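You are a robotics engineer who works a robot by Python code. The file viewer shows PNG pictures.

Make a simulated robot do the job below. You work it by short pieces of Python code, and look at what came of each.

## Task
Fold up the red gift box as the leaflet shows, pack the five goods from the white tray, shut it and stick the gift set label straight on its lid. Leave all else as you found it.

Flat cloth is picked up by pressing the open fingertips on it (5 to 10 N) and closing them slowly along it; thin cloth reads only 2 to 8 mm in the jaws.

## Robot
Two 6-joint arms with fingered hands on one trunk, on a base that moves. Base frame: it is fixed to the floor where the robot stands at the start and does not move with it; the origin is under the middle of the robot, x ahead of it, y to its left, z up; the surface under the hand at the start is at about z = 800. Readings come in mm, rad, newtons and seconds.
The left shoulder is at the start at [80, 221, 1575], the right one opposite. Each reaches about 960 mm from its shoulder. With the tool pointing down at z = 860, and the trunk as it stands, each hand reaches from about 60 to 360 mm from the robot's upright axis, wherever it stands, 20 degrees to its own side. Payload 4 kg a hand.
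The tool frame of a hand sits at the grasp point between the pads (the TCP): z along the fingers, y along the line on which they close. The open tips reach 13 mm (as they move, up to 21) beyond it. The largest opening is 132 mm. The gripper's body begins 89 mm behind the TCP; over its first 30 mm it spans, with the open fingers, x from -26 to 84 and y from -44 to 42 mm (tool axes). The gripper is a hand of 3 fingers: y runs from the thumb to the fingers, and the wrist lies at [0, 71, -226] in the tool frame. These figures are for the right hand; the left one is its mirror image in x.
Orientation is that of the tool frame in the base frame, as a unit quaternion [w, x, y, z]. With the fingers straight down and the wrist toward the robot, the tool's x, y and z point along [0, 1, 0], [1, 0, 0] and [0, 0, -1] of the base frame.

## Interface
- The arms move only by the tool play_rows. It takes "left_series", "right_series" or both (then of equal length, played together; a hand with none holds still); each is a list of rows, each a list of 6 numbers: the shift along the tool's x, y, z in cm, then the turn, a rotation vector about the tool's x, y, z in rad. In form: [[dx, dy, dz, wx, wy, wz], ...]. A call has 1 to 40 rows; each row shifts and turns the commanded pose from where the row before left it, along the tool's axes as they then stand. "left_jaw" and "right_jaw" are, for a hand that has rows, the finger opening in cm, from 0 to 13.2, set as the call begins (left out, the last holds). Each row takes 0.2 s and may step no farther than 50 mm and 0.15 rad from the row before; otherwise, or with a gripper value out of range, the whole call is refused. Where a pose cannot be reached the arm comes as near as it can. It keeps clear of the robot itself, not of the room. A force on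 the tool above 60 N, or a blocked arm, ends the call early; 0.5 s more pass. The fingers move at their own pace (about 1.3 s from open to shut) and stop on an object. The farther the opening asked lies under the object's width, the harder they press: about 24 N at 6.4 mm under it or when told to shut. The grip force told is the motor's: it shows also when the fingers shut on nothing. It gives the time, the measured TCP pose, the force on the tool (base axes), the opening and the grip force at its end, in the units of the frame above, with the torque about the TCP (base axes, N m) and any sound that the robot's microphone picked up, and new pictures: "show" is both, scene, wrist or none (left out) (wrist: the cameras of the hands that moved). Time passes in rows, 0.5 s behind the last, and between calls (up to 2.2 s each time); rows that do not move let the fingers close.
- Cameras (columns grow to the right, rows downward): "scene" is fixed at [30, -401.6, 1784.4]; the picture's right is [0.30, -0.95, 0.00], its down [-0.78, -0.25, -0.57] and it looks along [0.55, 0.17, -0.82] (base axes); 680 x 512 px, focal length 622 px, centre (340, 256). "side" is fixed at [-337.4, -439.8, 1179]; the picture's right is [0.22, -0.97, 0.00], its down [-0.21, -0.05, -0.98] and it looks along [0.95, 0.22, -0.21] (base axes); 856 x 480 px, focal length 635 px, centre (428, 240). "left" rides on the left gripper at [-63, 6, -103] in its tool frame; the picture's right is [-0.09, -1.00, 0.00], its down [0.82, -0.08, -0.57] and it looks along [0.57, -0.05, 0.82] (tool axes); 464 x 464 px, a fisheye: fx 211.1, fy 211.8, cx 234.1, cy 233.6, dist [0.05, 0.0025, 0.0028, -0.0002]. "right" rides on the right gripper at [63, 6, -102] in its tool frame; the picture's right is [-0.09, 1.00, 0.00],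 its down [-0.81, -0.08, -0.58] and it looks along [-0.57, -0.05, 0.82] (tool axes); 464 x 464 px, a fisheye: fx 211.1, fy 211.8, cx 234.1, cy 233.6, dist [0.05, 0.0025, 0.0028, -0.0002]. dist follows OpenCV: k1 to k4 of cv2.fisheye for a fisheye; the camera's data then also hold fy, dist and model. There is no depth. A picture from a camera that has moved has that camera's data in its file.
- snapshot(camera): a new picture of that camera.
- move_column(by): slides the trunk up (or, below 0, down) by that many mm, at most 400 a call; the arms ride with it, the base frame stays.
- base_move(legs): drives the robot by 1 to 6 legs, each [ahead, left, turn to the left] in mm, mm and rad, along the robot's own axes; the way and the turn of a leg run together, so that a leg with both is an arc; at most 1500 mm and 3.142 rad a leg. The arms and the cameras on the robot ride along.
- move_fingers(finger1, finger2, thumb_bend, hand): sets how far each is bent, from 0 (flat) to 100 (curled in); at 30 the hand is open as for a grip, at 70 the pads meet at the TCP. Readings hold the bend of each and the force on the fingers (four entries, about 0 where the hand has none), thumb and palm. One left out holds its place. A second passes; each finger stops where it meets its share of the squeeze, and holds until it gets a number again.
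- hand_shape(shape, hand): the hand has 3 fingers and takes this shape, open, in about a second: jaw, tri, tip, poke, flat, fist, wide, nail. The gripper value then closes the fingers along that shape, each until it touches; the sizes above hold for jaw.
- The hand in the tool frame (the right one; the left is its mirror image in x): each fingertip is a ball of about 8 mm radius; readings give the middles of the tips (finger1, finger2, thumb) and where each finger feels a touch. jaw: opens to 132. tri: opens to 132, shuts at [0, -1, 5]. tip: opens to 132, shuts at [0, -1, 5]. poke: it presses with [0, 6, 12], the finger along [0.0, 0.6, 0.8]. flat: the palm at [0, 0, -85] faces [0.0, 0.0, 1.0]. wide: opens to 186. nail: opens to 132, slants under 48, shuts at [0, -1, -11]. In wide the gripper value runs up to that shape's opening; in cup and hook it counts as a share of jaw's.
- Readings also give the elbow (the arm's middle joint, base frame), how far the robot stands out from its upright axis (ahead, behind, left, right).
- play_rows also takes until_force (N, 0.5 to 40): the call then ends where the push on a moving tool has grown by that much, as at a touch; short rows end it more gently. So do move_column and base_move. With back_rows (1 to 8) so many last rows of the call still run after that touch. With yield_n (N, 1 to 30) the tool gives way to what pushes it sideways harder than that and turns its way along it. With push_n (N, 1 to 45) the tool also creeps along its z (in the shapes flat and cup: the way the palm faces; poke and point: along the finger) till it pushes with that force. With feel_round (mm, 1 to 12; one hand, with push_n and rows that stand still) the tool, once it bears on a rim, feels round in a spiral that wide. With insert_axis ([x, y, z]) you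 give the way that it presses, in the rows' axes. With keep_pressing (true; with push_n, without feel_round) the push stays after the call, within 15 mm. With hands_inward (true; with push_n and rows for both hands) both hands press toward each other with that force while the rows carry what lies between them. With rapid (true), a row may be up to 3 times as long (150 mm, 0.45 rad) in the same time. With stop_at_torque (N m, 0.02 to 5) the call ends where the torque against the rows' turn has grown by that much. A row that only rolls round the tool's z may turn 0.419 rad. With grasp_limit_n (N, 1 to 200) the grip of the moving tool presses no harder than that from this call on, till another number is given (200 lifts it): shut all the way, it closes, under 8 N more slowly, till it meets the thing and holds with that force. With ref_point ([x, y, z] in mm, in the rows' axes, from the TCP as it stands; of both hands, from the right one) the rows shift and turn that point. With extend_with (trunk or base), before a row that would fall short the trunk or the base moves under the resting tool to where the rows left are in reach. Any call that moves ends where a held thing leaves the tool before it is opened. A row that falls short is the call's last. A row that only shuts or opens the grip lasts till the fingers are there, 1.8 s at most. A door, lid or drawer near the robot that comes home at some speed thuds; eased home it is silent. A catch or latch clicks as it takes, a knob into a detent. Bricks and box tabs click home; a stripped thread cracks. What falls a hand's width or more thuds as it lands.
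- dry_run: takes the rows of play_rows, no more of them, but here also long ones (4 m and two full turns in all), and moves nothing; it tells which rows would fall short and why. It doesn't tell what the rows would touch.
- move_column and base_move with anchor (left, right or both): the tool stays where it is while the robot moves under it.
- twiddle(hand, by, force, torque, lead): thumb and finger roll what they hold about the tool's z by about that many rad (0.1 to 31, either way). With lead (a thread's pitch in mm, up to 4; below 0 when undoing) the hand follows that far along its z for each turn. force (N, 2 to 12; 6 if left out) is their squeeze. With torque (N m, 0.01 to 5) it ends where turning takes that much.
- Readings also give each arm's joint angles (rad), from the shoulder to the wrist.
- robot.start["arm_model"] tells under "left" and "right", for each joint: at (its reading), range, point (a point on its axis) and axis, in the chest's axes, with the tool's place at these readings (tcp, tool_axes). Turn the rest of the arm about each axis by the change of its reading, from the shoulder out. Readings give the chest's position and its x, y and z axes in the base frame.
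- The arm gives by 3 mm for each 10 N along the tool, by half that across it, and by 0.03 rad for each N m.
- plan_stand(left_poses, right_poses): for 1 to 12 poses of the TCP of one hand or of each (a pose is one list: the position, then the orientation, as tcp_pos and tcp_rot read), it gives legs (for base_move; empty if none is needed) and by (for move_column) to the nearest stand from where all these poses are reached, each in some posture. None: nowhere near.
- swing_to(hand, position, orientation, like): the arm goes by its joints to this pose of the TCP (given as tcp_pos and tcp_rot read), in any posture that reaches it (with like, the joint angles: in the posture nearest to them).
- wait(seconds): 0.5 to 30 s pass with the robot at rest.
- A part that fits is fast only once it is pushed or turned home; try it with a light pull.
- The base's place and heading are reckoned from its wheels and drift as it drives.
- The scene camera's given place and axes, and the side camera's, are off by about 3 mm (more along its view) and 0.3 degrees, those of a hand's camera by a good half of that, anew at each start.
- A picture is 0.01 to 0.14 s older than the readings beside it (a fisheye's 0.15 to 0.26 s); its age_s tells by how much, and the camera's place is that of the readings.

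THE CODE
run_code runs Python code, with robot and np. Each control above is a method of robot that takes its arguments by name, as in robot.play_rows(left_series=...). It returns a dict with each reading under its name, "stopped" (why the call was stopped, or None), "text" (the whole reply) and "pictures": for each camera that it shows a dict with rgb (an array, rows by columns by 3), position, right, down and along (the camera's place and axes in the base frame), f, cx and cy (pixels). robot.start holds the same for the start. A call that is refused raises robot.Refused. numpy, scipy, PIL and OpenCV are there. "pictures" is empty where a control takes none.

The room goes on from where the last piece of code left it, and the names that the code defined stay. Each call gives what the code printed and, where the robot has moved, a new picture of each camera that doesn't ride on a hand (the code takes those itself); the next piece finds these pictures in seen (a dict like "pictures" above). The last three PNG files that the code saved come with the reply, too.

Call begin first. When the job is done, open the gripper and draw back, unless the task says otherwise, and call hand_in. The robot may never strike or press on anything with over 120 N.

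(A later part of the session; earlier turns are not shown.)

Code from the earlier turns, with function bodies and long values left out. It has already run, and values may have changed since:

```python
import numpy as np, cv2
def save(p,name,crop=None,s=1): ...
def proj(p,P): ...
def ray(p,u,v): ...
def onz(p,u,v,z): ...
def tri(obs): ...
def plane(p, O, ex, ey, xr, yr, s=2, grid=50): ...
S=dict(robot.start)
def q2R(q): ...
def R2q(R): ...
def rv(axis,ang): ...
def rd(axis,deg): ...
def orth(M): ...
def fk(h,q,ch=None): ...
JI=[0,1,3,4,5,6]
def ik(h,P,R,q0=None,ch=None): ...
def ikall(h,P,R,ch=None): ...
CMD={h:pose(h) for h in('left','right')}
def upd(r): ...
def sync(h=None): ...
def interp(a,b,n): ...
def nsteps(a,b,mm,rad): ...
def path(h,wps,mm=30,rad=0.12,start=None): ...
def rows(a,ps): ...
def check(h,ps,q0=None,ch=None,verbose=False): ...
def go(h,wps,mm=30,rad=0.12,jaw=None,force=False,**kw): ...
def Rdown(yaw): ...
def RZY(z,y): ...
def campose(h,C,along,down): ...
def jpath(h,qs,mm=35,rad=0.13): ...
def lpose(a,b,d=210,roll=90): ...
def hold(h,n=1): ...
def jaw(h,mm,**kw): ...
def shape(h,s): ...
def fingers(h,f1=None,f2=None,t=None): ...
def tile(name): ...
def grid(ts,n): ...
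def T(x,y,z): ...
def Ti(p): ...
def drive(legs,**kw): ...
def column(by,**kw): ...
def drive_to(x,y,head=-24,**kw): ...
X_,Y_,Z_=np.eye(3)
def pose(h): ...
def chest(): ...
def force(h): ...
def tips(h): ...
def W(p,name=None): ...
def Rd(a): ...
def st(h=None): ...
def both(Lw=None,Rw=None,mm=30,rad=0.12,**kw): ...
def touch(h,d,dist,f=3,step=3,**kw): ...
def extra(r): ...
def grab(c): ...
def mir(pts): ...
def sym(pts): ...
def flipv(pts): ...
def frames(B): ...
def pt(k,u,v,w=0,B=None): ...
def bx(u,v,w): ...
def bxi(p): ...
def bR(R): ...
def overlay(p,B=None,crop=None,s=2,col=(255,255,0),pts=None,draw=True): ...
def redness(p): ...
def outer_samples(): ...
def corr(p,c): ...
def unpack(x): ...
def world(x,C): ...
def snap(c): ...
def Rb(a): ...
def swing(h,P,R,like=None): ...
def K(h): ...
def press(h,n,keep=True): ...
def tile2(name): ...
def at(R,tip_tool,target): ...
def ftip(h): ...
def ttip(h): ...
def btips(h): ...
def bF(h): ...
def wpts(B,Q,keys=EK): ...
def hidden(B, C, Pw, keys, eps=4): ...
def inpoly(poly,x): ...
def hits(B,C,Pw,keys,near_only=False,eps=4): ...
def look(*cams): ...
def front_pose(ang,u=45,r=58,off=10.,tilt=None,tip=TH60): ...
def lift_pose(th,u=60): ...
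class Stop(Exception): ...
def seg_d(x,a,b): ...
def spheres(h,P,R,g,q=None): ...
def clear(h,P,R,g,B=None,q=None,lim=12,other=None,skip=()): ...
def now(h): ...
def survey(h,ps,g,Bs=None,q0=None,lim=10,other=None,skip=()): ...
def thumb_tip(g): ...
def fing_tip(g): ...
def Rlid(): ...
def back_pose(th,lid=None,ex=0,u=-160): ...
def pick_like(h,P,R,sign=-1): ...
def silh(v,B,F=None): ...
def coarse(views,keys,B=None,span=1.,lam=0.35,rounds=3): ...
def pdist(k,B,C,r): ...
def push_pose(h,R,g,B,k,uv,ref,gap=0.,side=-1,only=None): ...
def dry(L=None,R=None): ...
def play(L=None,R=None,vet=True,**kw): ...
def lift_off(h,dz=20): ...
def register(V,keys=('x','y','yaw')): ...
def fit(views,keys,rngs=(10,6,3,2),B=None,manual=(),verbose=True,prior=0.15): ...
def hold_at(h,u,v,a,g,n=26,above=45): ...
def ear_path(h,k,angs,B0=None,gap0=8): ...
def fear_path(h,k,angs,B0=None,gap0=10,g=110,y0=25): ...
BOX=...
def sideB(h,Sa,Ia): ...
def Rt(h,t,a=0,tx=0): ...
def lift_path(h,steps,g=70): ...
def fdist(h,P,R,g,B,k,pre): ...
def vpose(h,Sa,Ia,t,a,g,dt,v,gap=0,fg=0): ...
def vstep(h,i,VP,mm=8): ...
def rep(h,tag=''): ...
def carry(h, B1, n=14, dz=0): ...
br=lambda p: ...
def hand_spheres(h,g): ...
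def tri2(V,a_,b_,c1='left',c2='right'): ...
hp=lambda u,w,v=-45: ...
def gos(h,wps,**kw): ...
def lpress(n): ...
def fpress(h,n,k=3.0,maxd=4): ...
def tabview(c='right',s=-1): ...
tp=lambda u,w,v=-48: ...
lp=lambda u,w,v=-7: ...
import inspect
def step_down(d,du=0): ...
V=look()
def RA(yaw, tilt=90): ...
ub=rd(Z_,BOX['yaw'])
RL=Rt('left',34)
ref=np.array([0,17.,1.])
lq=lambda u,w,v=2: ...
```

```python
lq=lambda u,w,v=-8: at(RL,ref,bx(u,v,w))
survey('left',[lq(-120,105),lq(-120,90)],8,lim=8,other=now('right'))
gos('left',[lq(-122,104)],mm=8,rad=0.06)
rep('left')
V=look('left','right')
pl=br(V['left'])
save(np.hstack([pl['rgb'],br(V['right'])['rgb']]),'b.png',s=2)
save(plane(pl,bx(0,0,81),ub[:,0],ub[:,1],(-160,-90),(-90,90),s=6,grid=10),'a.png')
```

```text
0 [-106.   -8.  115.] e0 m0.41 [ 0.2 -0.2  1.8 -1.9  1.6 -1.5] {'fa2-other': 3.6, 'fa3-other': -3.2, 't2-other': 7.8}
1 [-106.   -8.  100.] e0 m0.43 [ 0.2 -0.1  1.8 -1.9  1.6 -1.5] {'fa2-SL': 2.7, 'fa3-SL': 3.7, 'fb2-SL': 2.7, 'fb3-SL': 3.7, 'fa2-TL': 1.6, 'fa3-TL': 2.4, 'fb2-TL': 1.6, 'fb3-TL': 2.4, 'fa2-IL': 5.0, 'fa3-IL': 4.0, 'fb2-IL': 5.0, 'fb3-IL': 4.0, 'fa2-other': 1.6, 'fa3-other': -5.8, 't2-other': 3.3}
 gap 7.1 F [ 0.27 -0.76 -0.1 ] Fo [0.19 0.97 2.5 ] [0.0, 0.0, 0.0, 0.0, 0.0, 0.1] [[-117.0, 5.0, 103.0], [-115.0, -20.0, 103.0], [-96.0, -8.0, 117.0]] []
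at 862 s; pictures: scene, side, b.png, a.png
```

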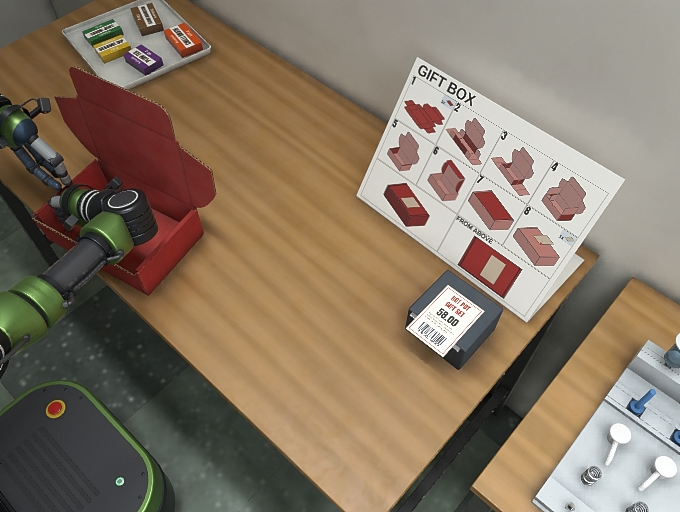

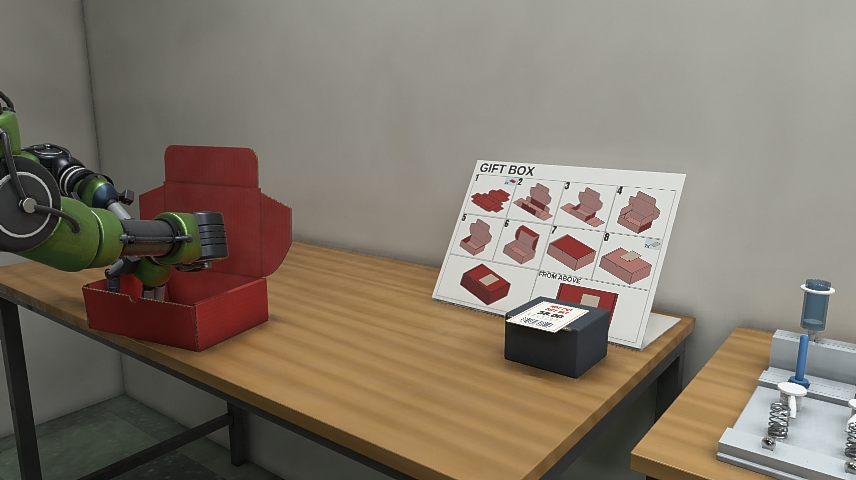

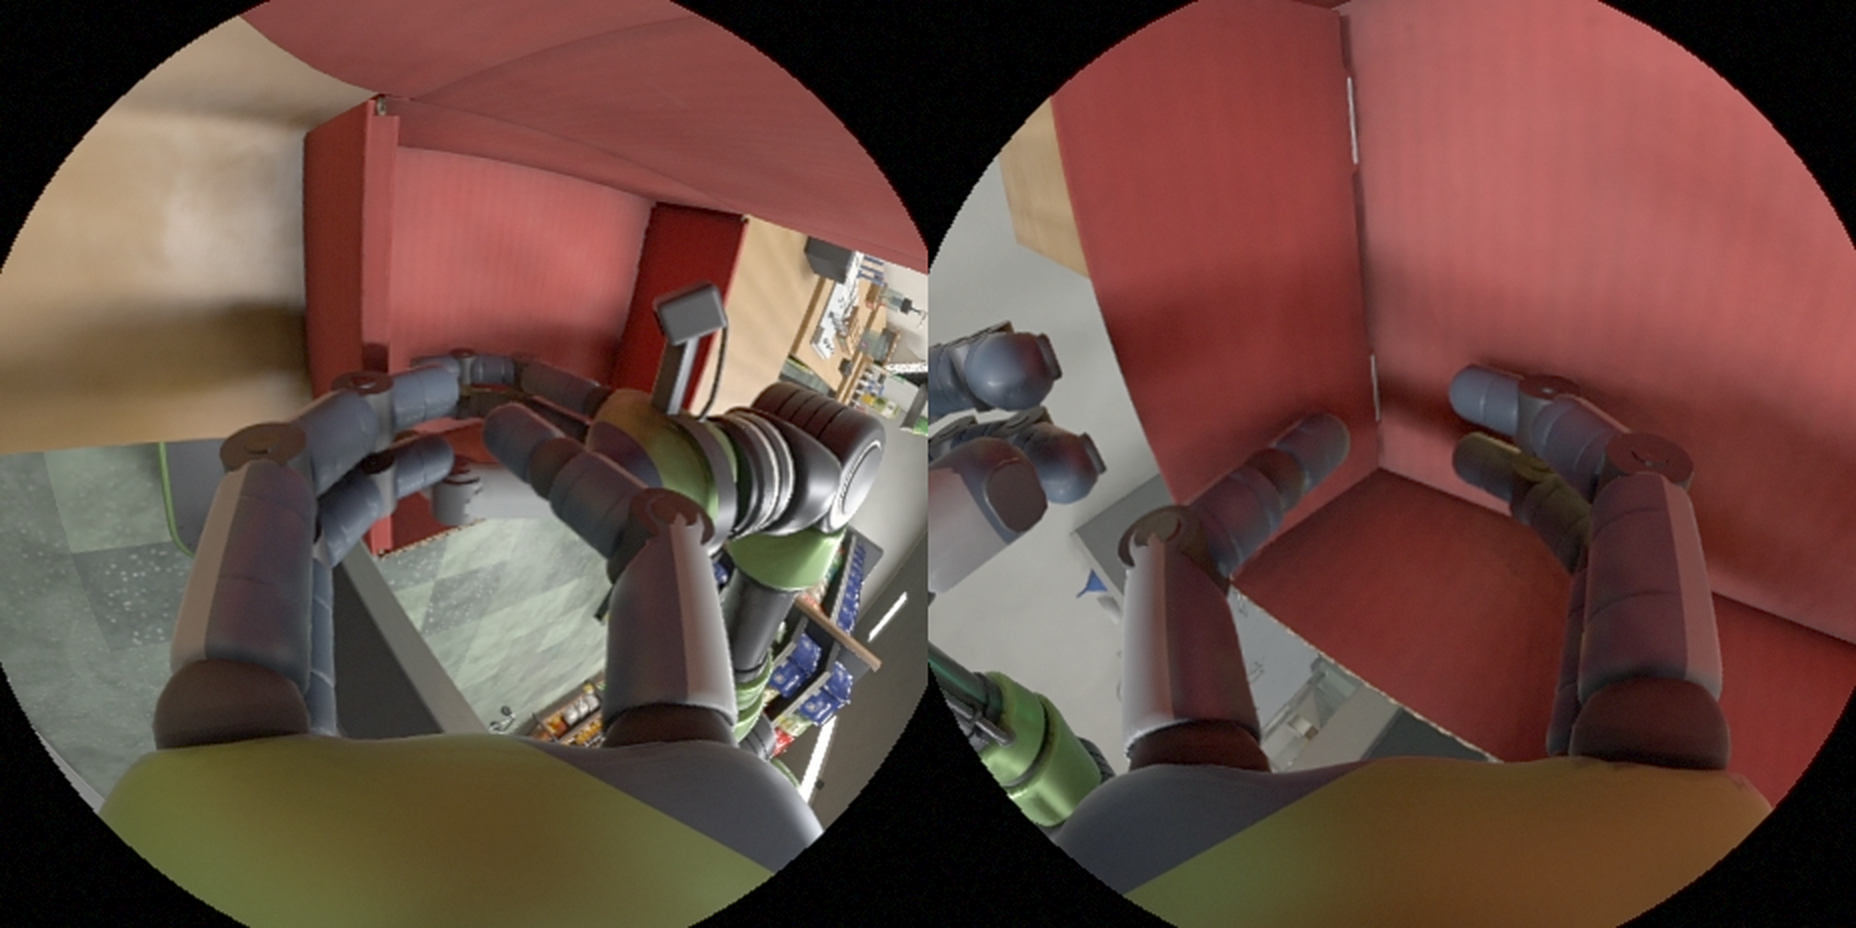

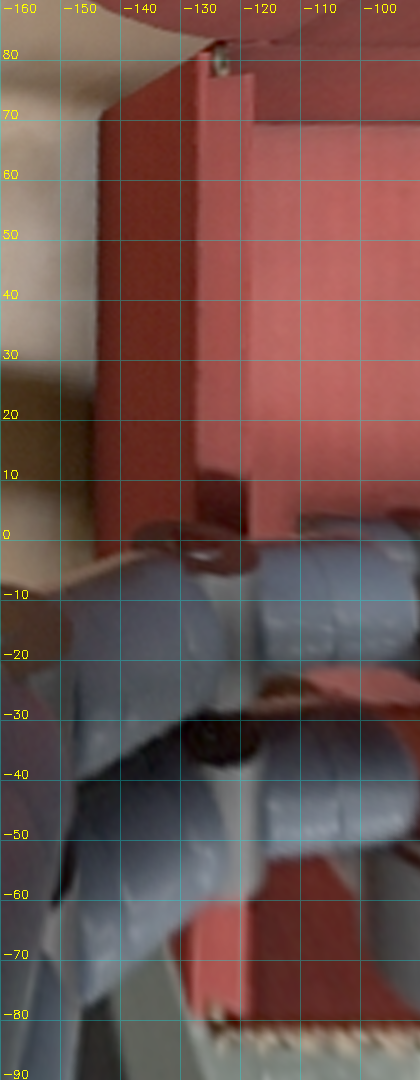

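```python
gos('left',[lq(-120.5,97)],mm=5)
play(L=hold('left',2))
touch('left',-Z_,14,3,step=2); sync('left')
rep('left'); print(S['left_touch'] if 'left_touch' in S else [k for k in S if 'left' in k])
rep('right')
ims=[tabview('right')]
V=look('left','right')
save(np.hstack([br(V['left'])['rgb'],br(V['right'])['rgb']]),'b.png',s=2); save(ims[0],'a.png')
```

```text
>> stopped in row 7 (left hand): the force on the tool changed by as much as was asked; the commanded pose now lies on the row's line, as far along as the tool got []
 gap 7.8 F [ 0.63 -0.06  0.6 ] Fo [1.   0.12 0.9 ] [0.6, 0.2, 0.0, 0.0, 0.0, 0.0] [[-111.0, 2.0, 88.0], [-112.0, -22.0, 87.0], [-92.0, -11.0, 102.0]] []
[[-11.7, 22.6, 6.5], [12.6, 22.2, 5.7], None]
 gap 30.9 F [1.   0.12 0.9 ] Fo [ 0.63 -0.06  0.6 ] [0.7, 1.0, 0.0, 0.1, 0.5, 0.0] [[-67.0, -33.0, 12.0], [-65.0, -56.0, 12.0], [-104.0, -46.0, 40.0]] []
at 865 s; pictures: scene, side, b.png, a.png
```

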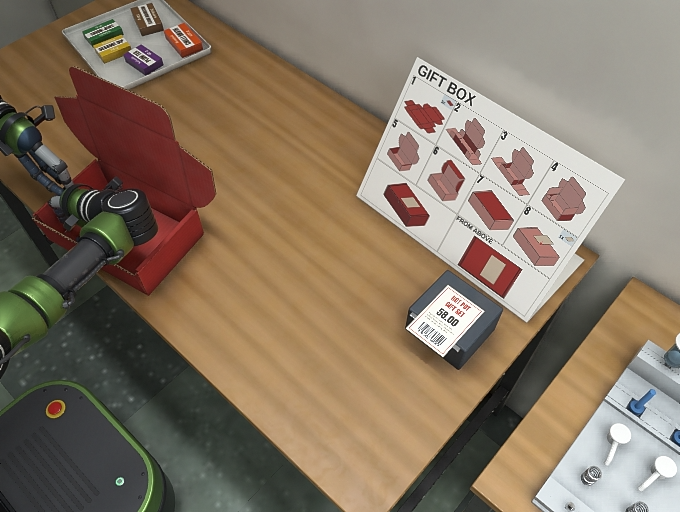

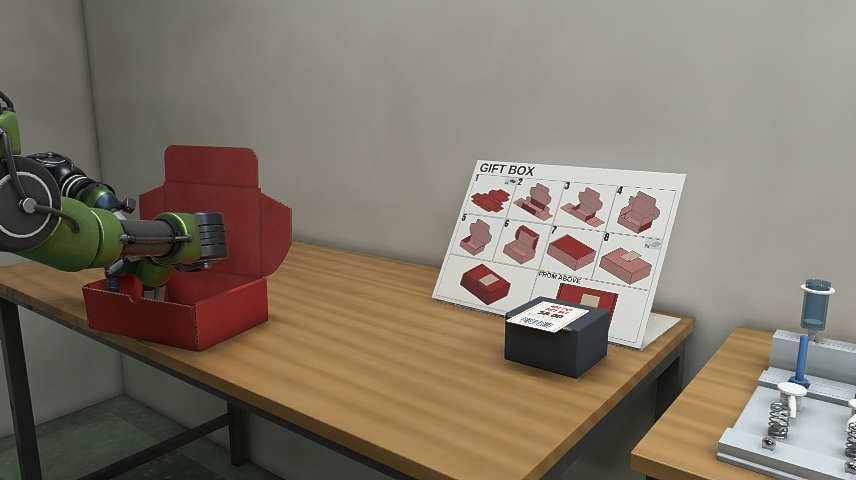

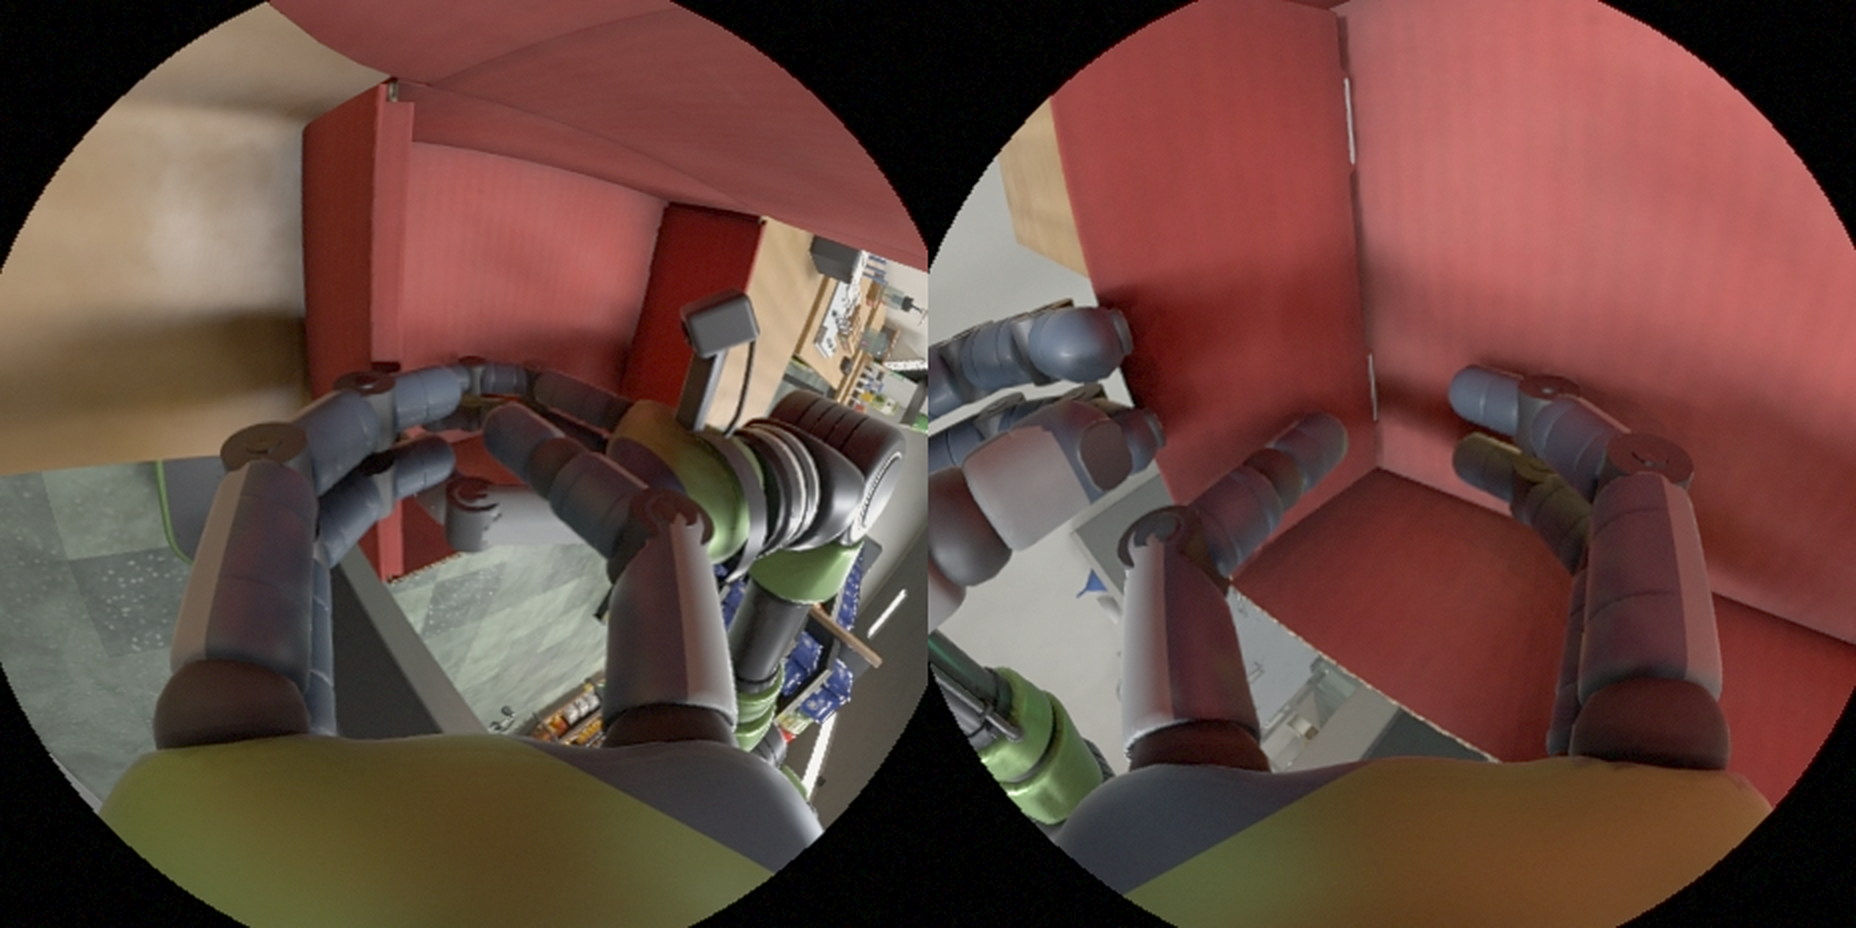

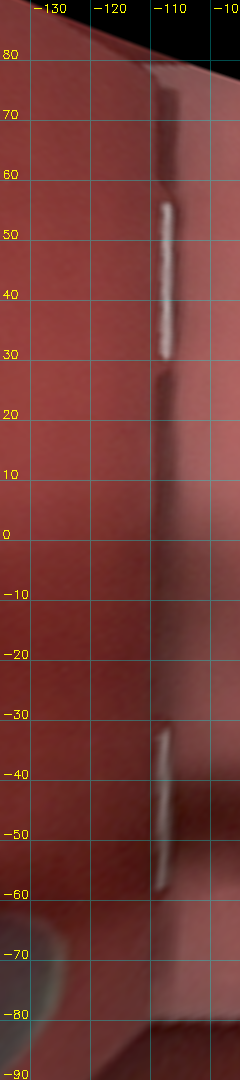

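```python
def mv(h,du=0,dv=0,dw=0,mm=2,show=True):
    P,R=CMD[h]; gos(h,[(P+ub@np.array([du,dv,dw],float),R)],mm=mm)
    if show: print(h[0],'L',bF('left'),S['left_finger forces'],btips('left')[:2].mean(0).round(1),'R',bF('right'),S['right_finger forces'][4],btips('right')[2].round(1))
ims=[]
mv('left',0.5,0,-1.5)
mv('right',-2,0,0); ims.append(tabview('right'))
mv('right',-2,0,0); ims.append(tabview('right'))
save(np.hstack(ims),'a.png')
```

```text
l L [ 0.5  -1.32  3.4 ] [1.2, 2.4, 0.0, 0.0, 0.0, 0.0] [-111.    -9.2   87.4] R [0.63 0.86 1.9 ] 0.4 [-103.5  -46.2   40.6]
r L [-0.92 -0.    5.7 ] [3.1, 1.7, 0.0, 0.0, 0.1, 0.1] [-112.   -9.   87.] R [ 1.06 -0.17  0.6 ] 0.5 [-103.   -46.    39.6]
r L [0.76 0.27 5.3 ] [2.6, 2.0, 0.0, 0.0, 0.0, 0.0] [-111.9   -8.9   86.8] R [1.57 0.76 0.7 ] 1.1 [-104.5  -45.8   40.1]
at 868 s; pictures: scene, side, a.png
```

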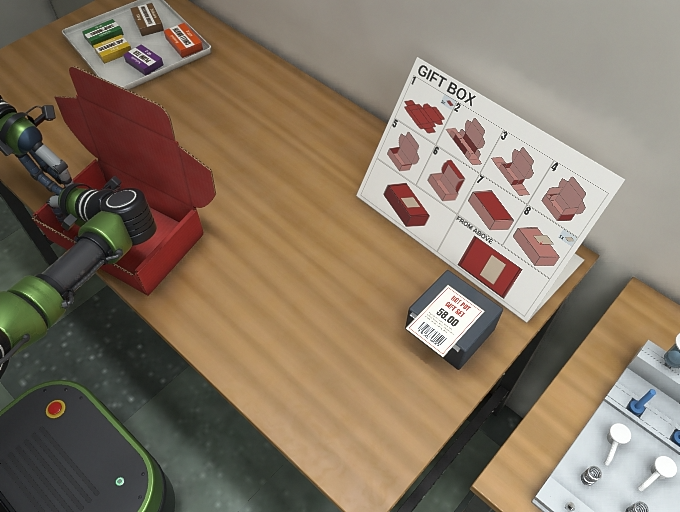

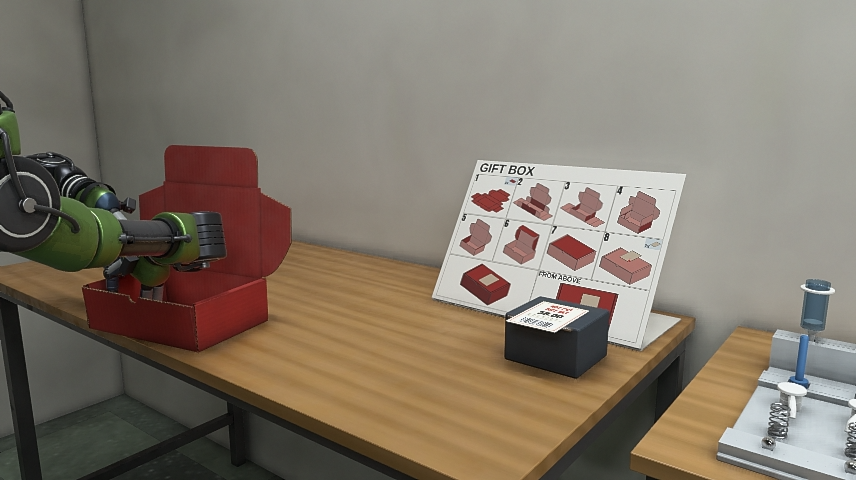

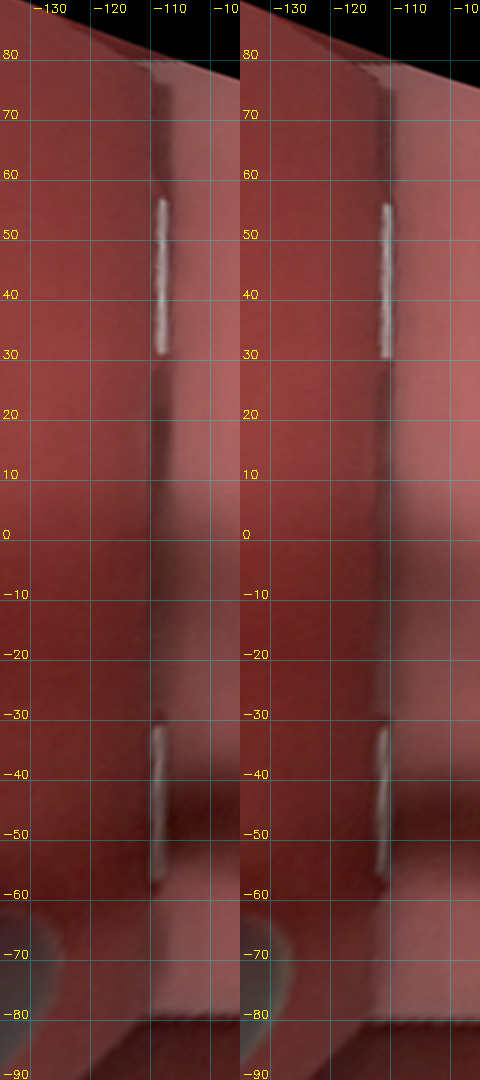

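```python
ims=[]
mv('right',-2,0,0); ims.append(tabview('right'))
if S['right_finger forces'][4]<3:
    mv('right',-1.5,0,0); ims.append(tabview('right'))
save(np.hstack(ims),'a.png')
```

```text
r L [-0.04  0.2   4.4 ] [1.8, 2.9, 0.1, 0.0, 0.0, 0.0] [-111.7   -7.5   86.6] R [ 1.23 -0.44  0.1 ] 1.0 [-108.9  -47.5   37.8]
r L [ 0.98 -0.7   4.1 ] [2.1, 1.7, 0.1, 0.0, 0.1, 0.0] [-112.6   -7.4   86.8] R [1.59 0.66 0.7 ] 1.2 [-111.6  -46.1   39.4]
at 870 s; pictures: scene, side, a.png
```

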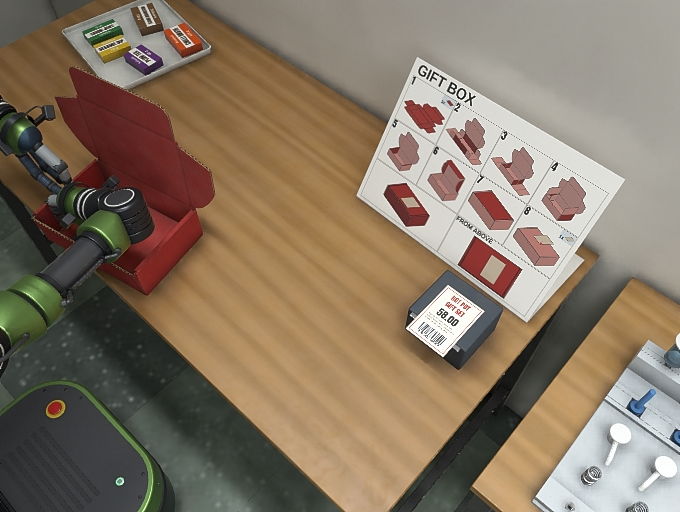

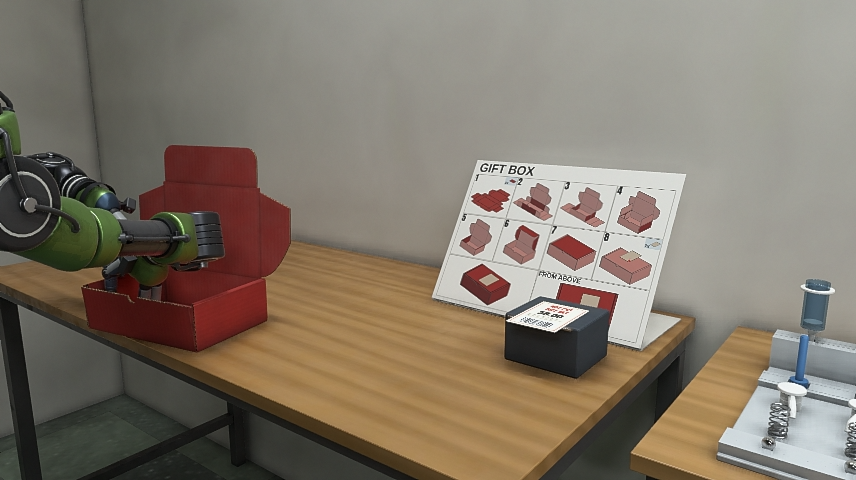

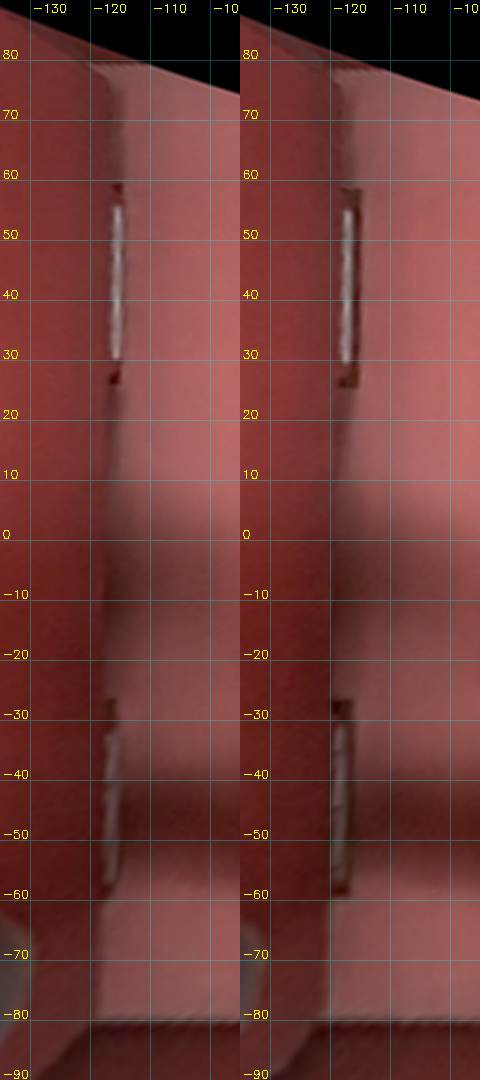

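```python
ims=[]
mv('right',-1.5,0,0); ims.append(tabview('right'))
for i in range(5):
    f0=bF('left')[2]; mv('left',0,0,-2)
    if i%2: ims.append(tabview('right'))
    if bF('left')[2]>15 or bF('left')[2]<f0-3: break
ims.append(tabview('right'))
save(np.hstack(ims),'a.png')
V=look('left','right')
save(np.hstack([br(V['left'])['rgb'],br(V['right'])['rgb']]),'b.png',s=2)
```

```text
r L [-0.98 -0.22  5.4 ] [2.2, 2.7, 0.0, 0.0, 0.0, 0.0] [-112.    -7.6   87.1] R [ 3.3  -0.08  1.2 ] 2.4 [-111.7  -45.9   38.8]
l L [-1.89 -1.65  7.1 ] [2.1, 4.2, 0.0, 0.0, 0.0, 0.0] [-112.1   -8.4   86.4] R [3.09 1.31 1.4 ] 2.9 [-111.1  -45.6   38. ]
l L [-1.69 -1.61 10.8 ] [5.7, 5.0, 0.1, 0.0, 0.0, 0.0] [-112.    -6.1   88. ] R [ 2.66  1.41 -0.2 ] 2.6 [-110.9  -45.7   37.8]
l L [-2.02 -1.07 12.4 ] [7.1, 6.0, 0.0, 0.1, 0.0, 0.1] [-110.7   -6.2   87.1] R [ 3.11  0.29 -1.2 ] 3.2 [-111.8  -45.9   38.5]
  >> ['heard: click, click']
l L [-0.36 -3.87 18.7 ] [10.7, 7.7, 0.1, 0.0, 0.0, 0.0] [-111.7   -7.5   85.6] R [3.61 0.81 0.5 ] 3.0 [-110.4  -47.4   39.7]
at 874 s; pictures: scene, side, a.png, b.png
```

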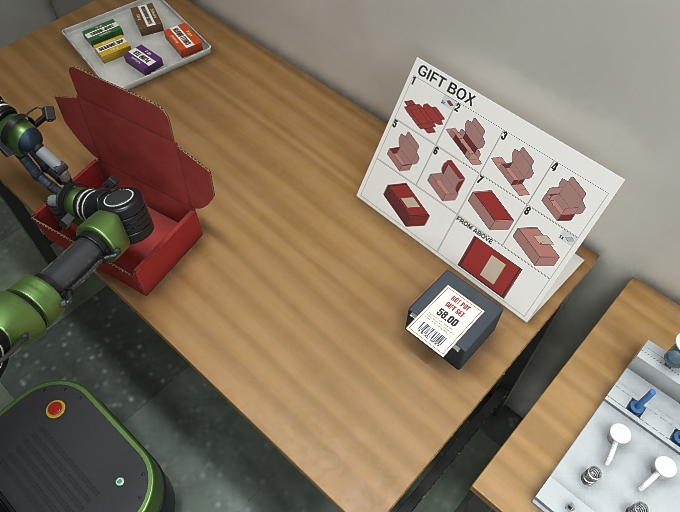

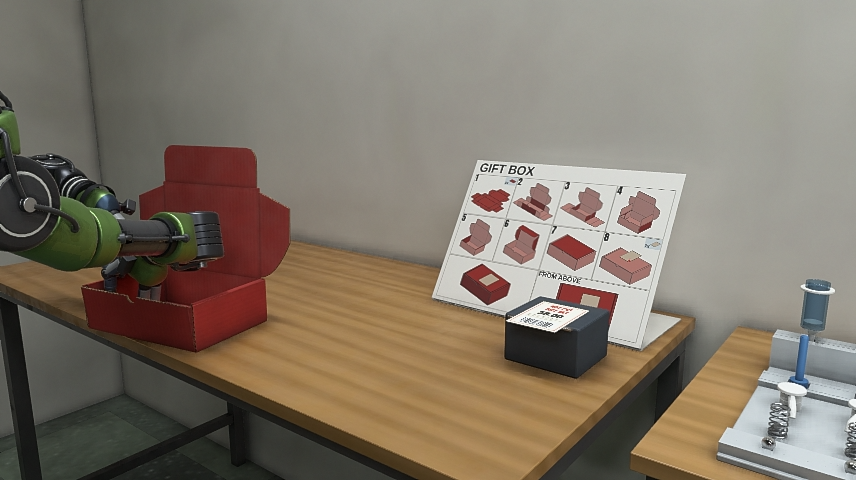

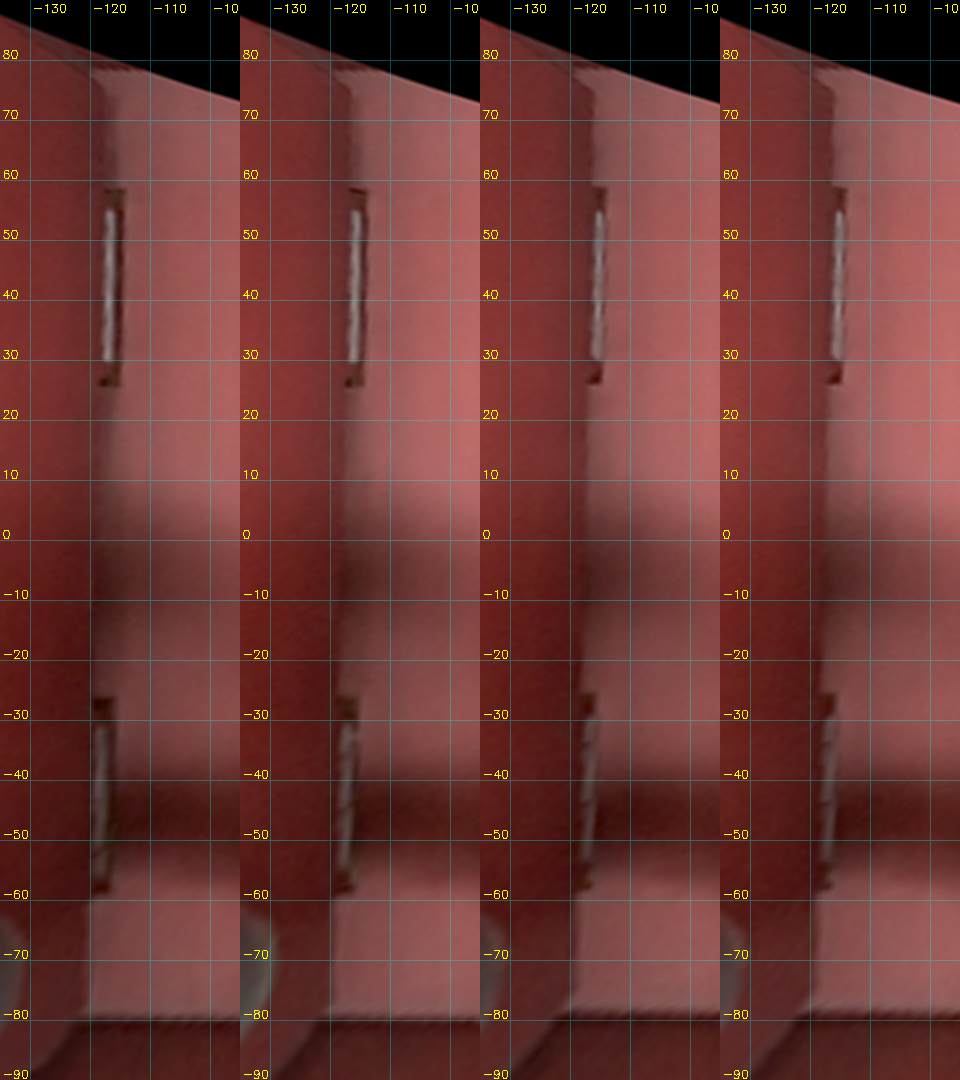

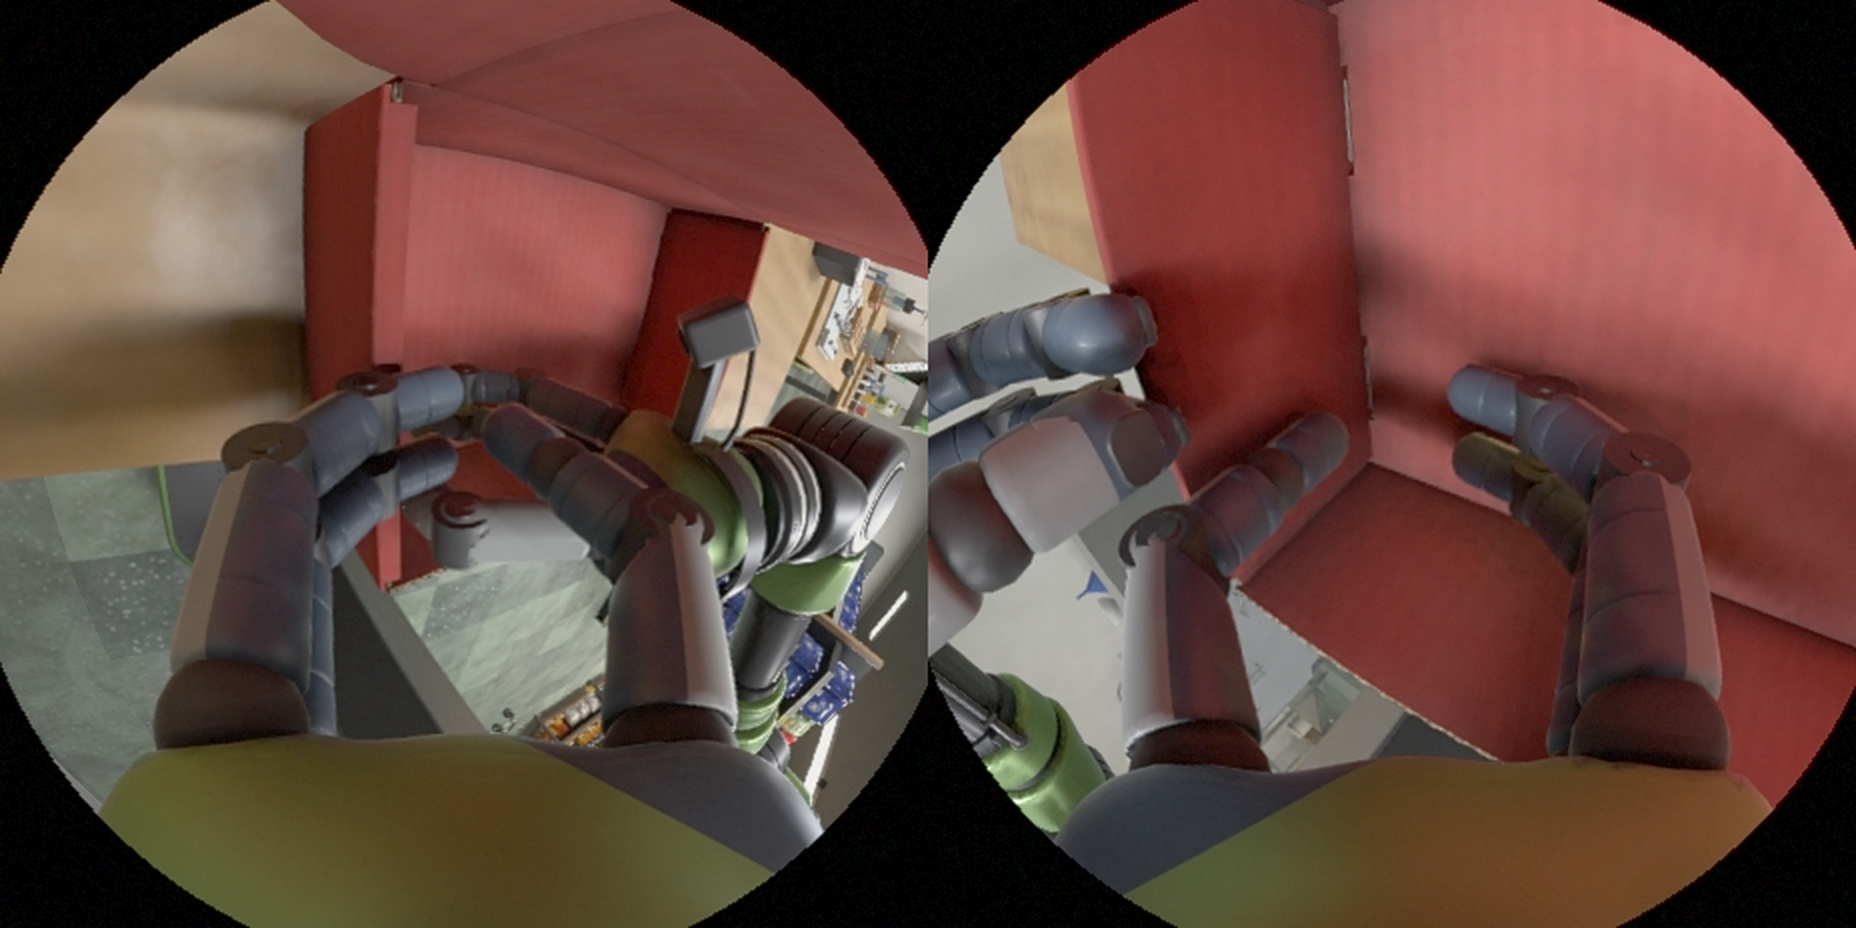

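```python
ims=[]
for i in range(3):
    f0=bF('left')[2]; mv('left',0,0,-2)
    if bF('left')[2]>25 or bF('left')[2]<f0-3: break
r=upd(robot.wait(seconds=5)); print(extra(r),bF('left'))
mv('right',8,0,3); ims.append(tabview('right'))
mv('left',0,0,8); mv('left',0,0,8); ims.append(tabview('right'))
lift_off('left',25)
r=upd(robot.wait(seconds=2)); print(extra(r),bF('left')); ims.append(tabview('right'))
save(np.hstack(ims),'a.png')
V=look('left','right')
save(np.hstack([br(V['left'])['rgb'],br(V['right'])['rgb']]),'b.png',s=2)
```

```text
l L [ 0.65 -2.93 22.8 ] [12.6, 10.6, 0.0, 0.0, 0.1, 0.0] [-111.8   -7.5   85.4] R [3.1  1.72 0.4 ] 3.1 [-110.5  -47.6   39.8]
l L [ 0.72 -2.3  26.7 ] [13.3, 12.8, 0.0, 0.1, 0.1, 0.1] [-112.1   -8.    83.8] R [ 2.49  0.76 -0.5 ] 2.9 [-110.5  -47.8   39.6]
[] [ 2.77 -0.92 26.7 ]
r L [ 2.92 -1.6  26.6 ] [13.1, 13.6, 0.0, 0.0, 0.0, 0.0] [-112.1   -8.8   83.7] R [-0.16  1.19  0.3 ] 0.0 [-103.7  -46.9   42.4]
l L [ 2.25 -1.34 14.1 ] [6.8, 7.5, 0.0, 0.0, 0.1, 0.0] [-115.3   -6.6   82.9] R [ 0.42 -0.52  0.2 ] 0.1 [-103.6  -44.9   42.8]
l L [-0.43  0.11 -0.3 ] [0.0, 0.0, 0.0, 0.0, 0.0, 0.0] [-114.8   -7.3   89.3] R [0.49 0.11 0.3 ] 0.1 [-104.1  -44.5   42.4]
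[] [-0.36  1.15 -0.2 ]
at 888 s; pictures: scene, side, a.png, b.png
```

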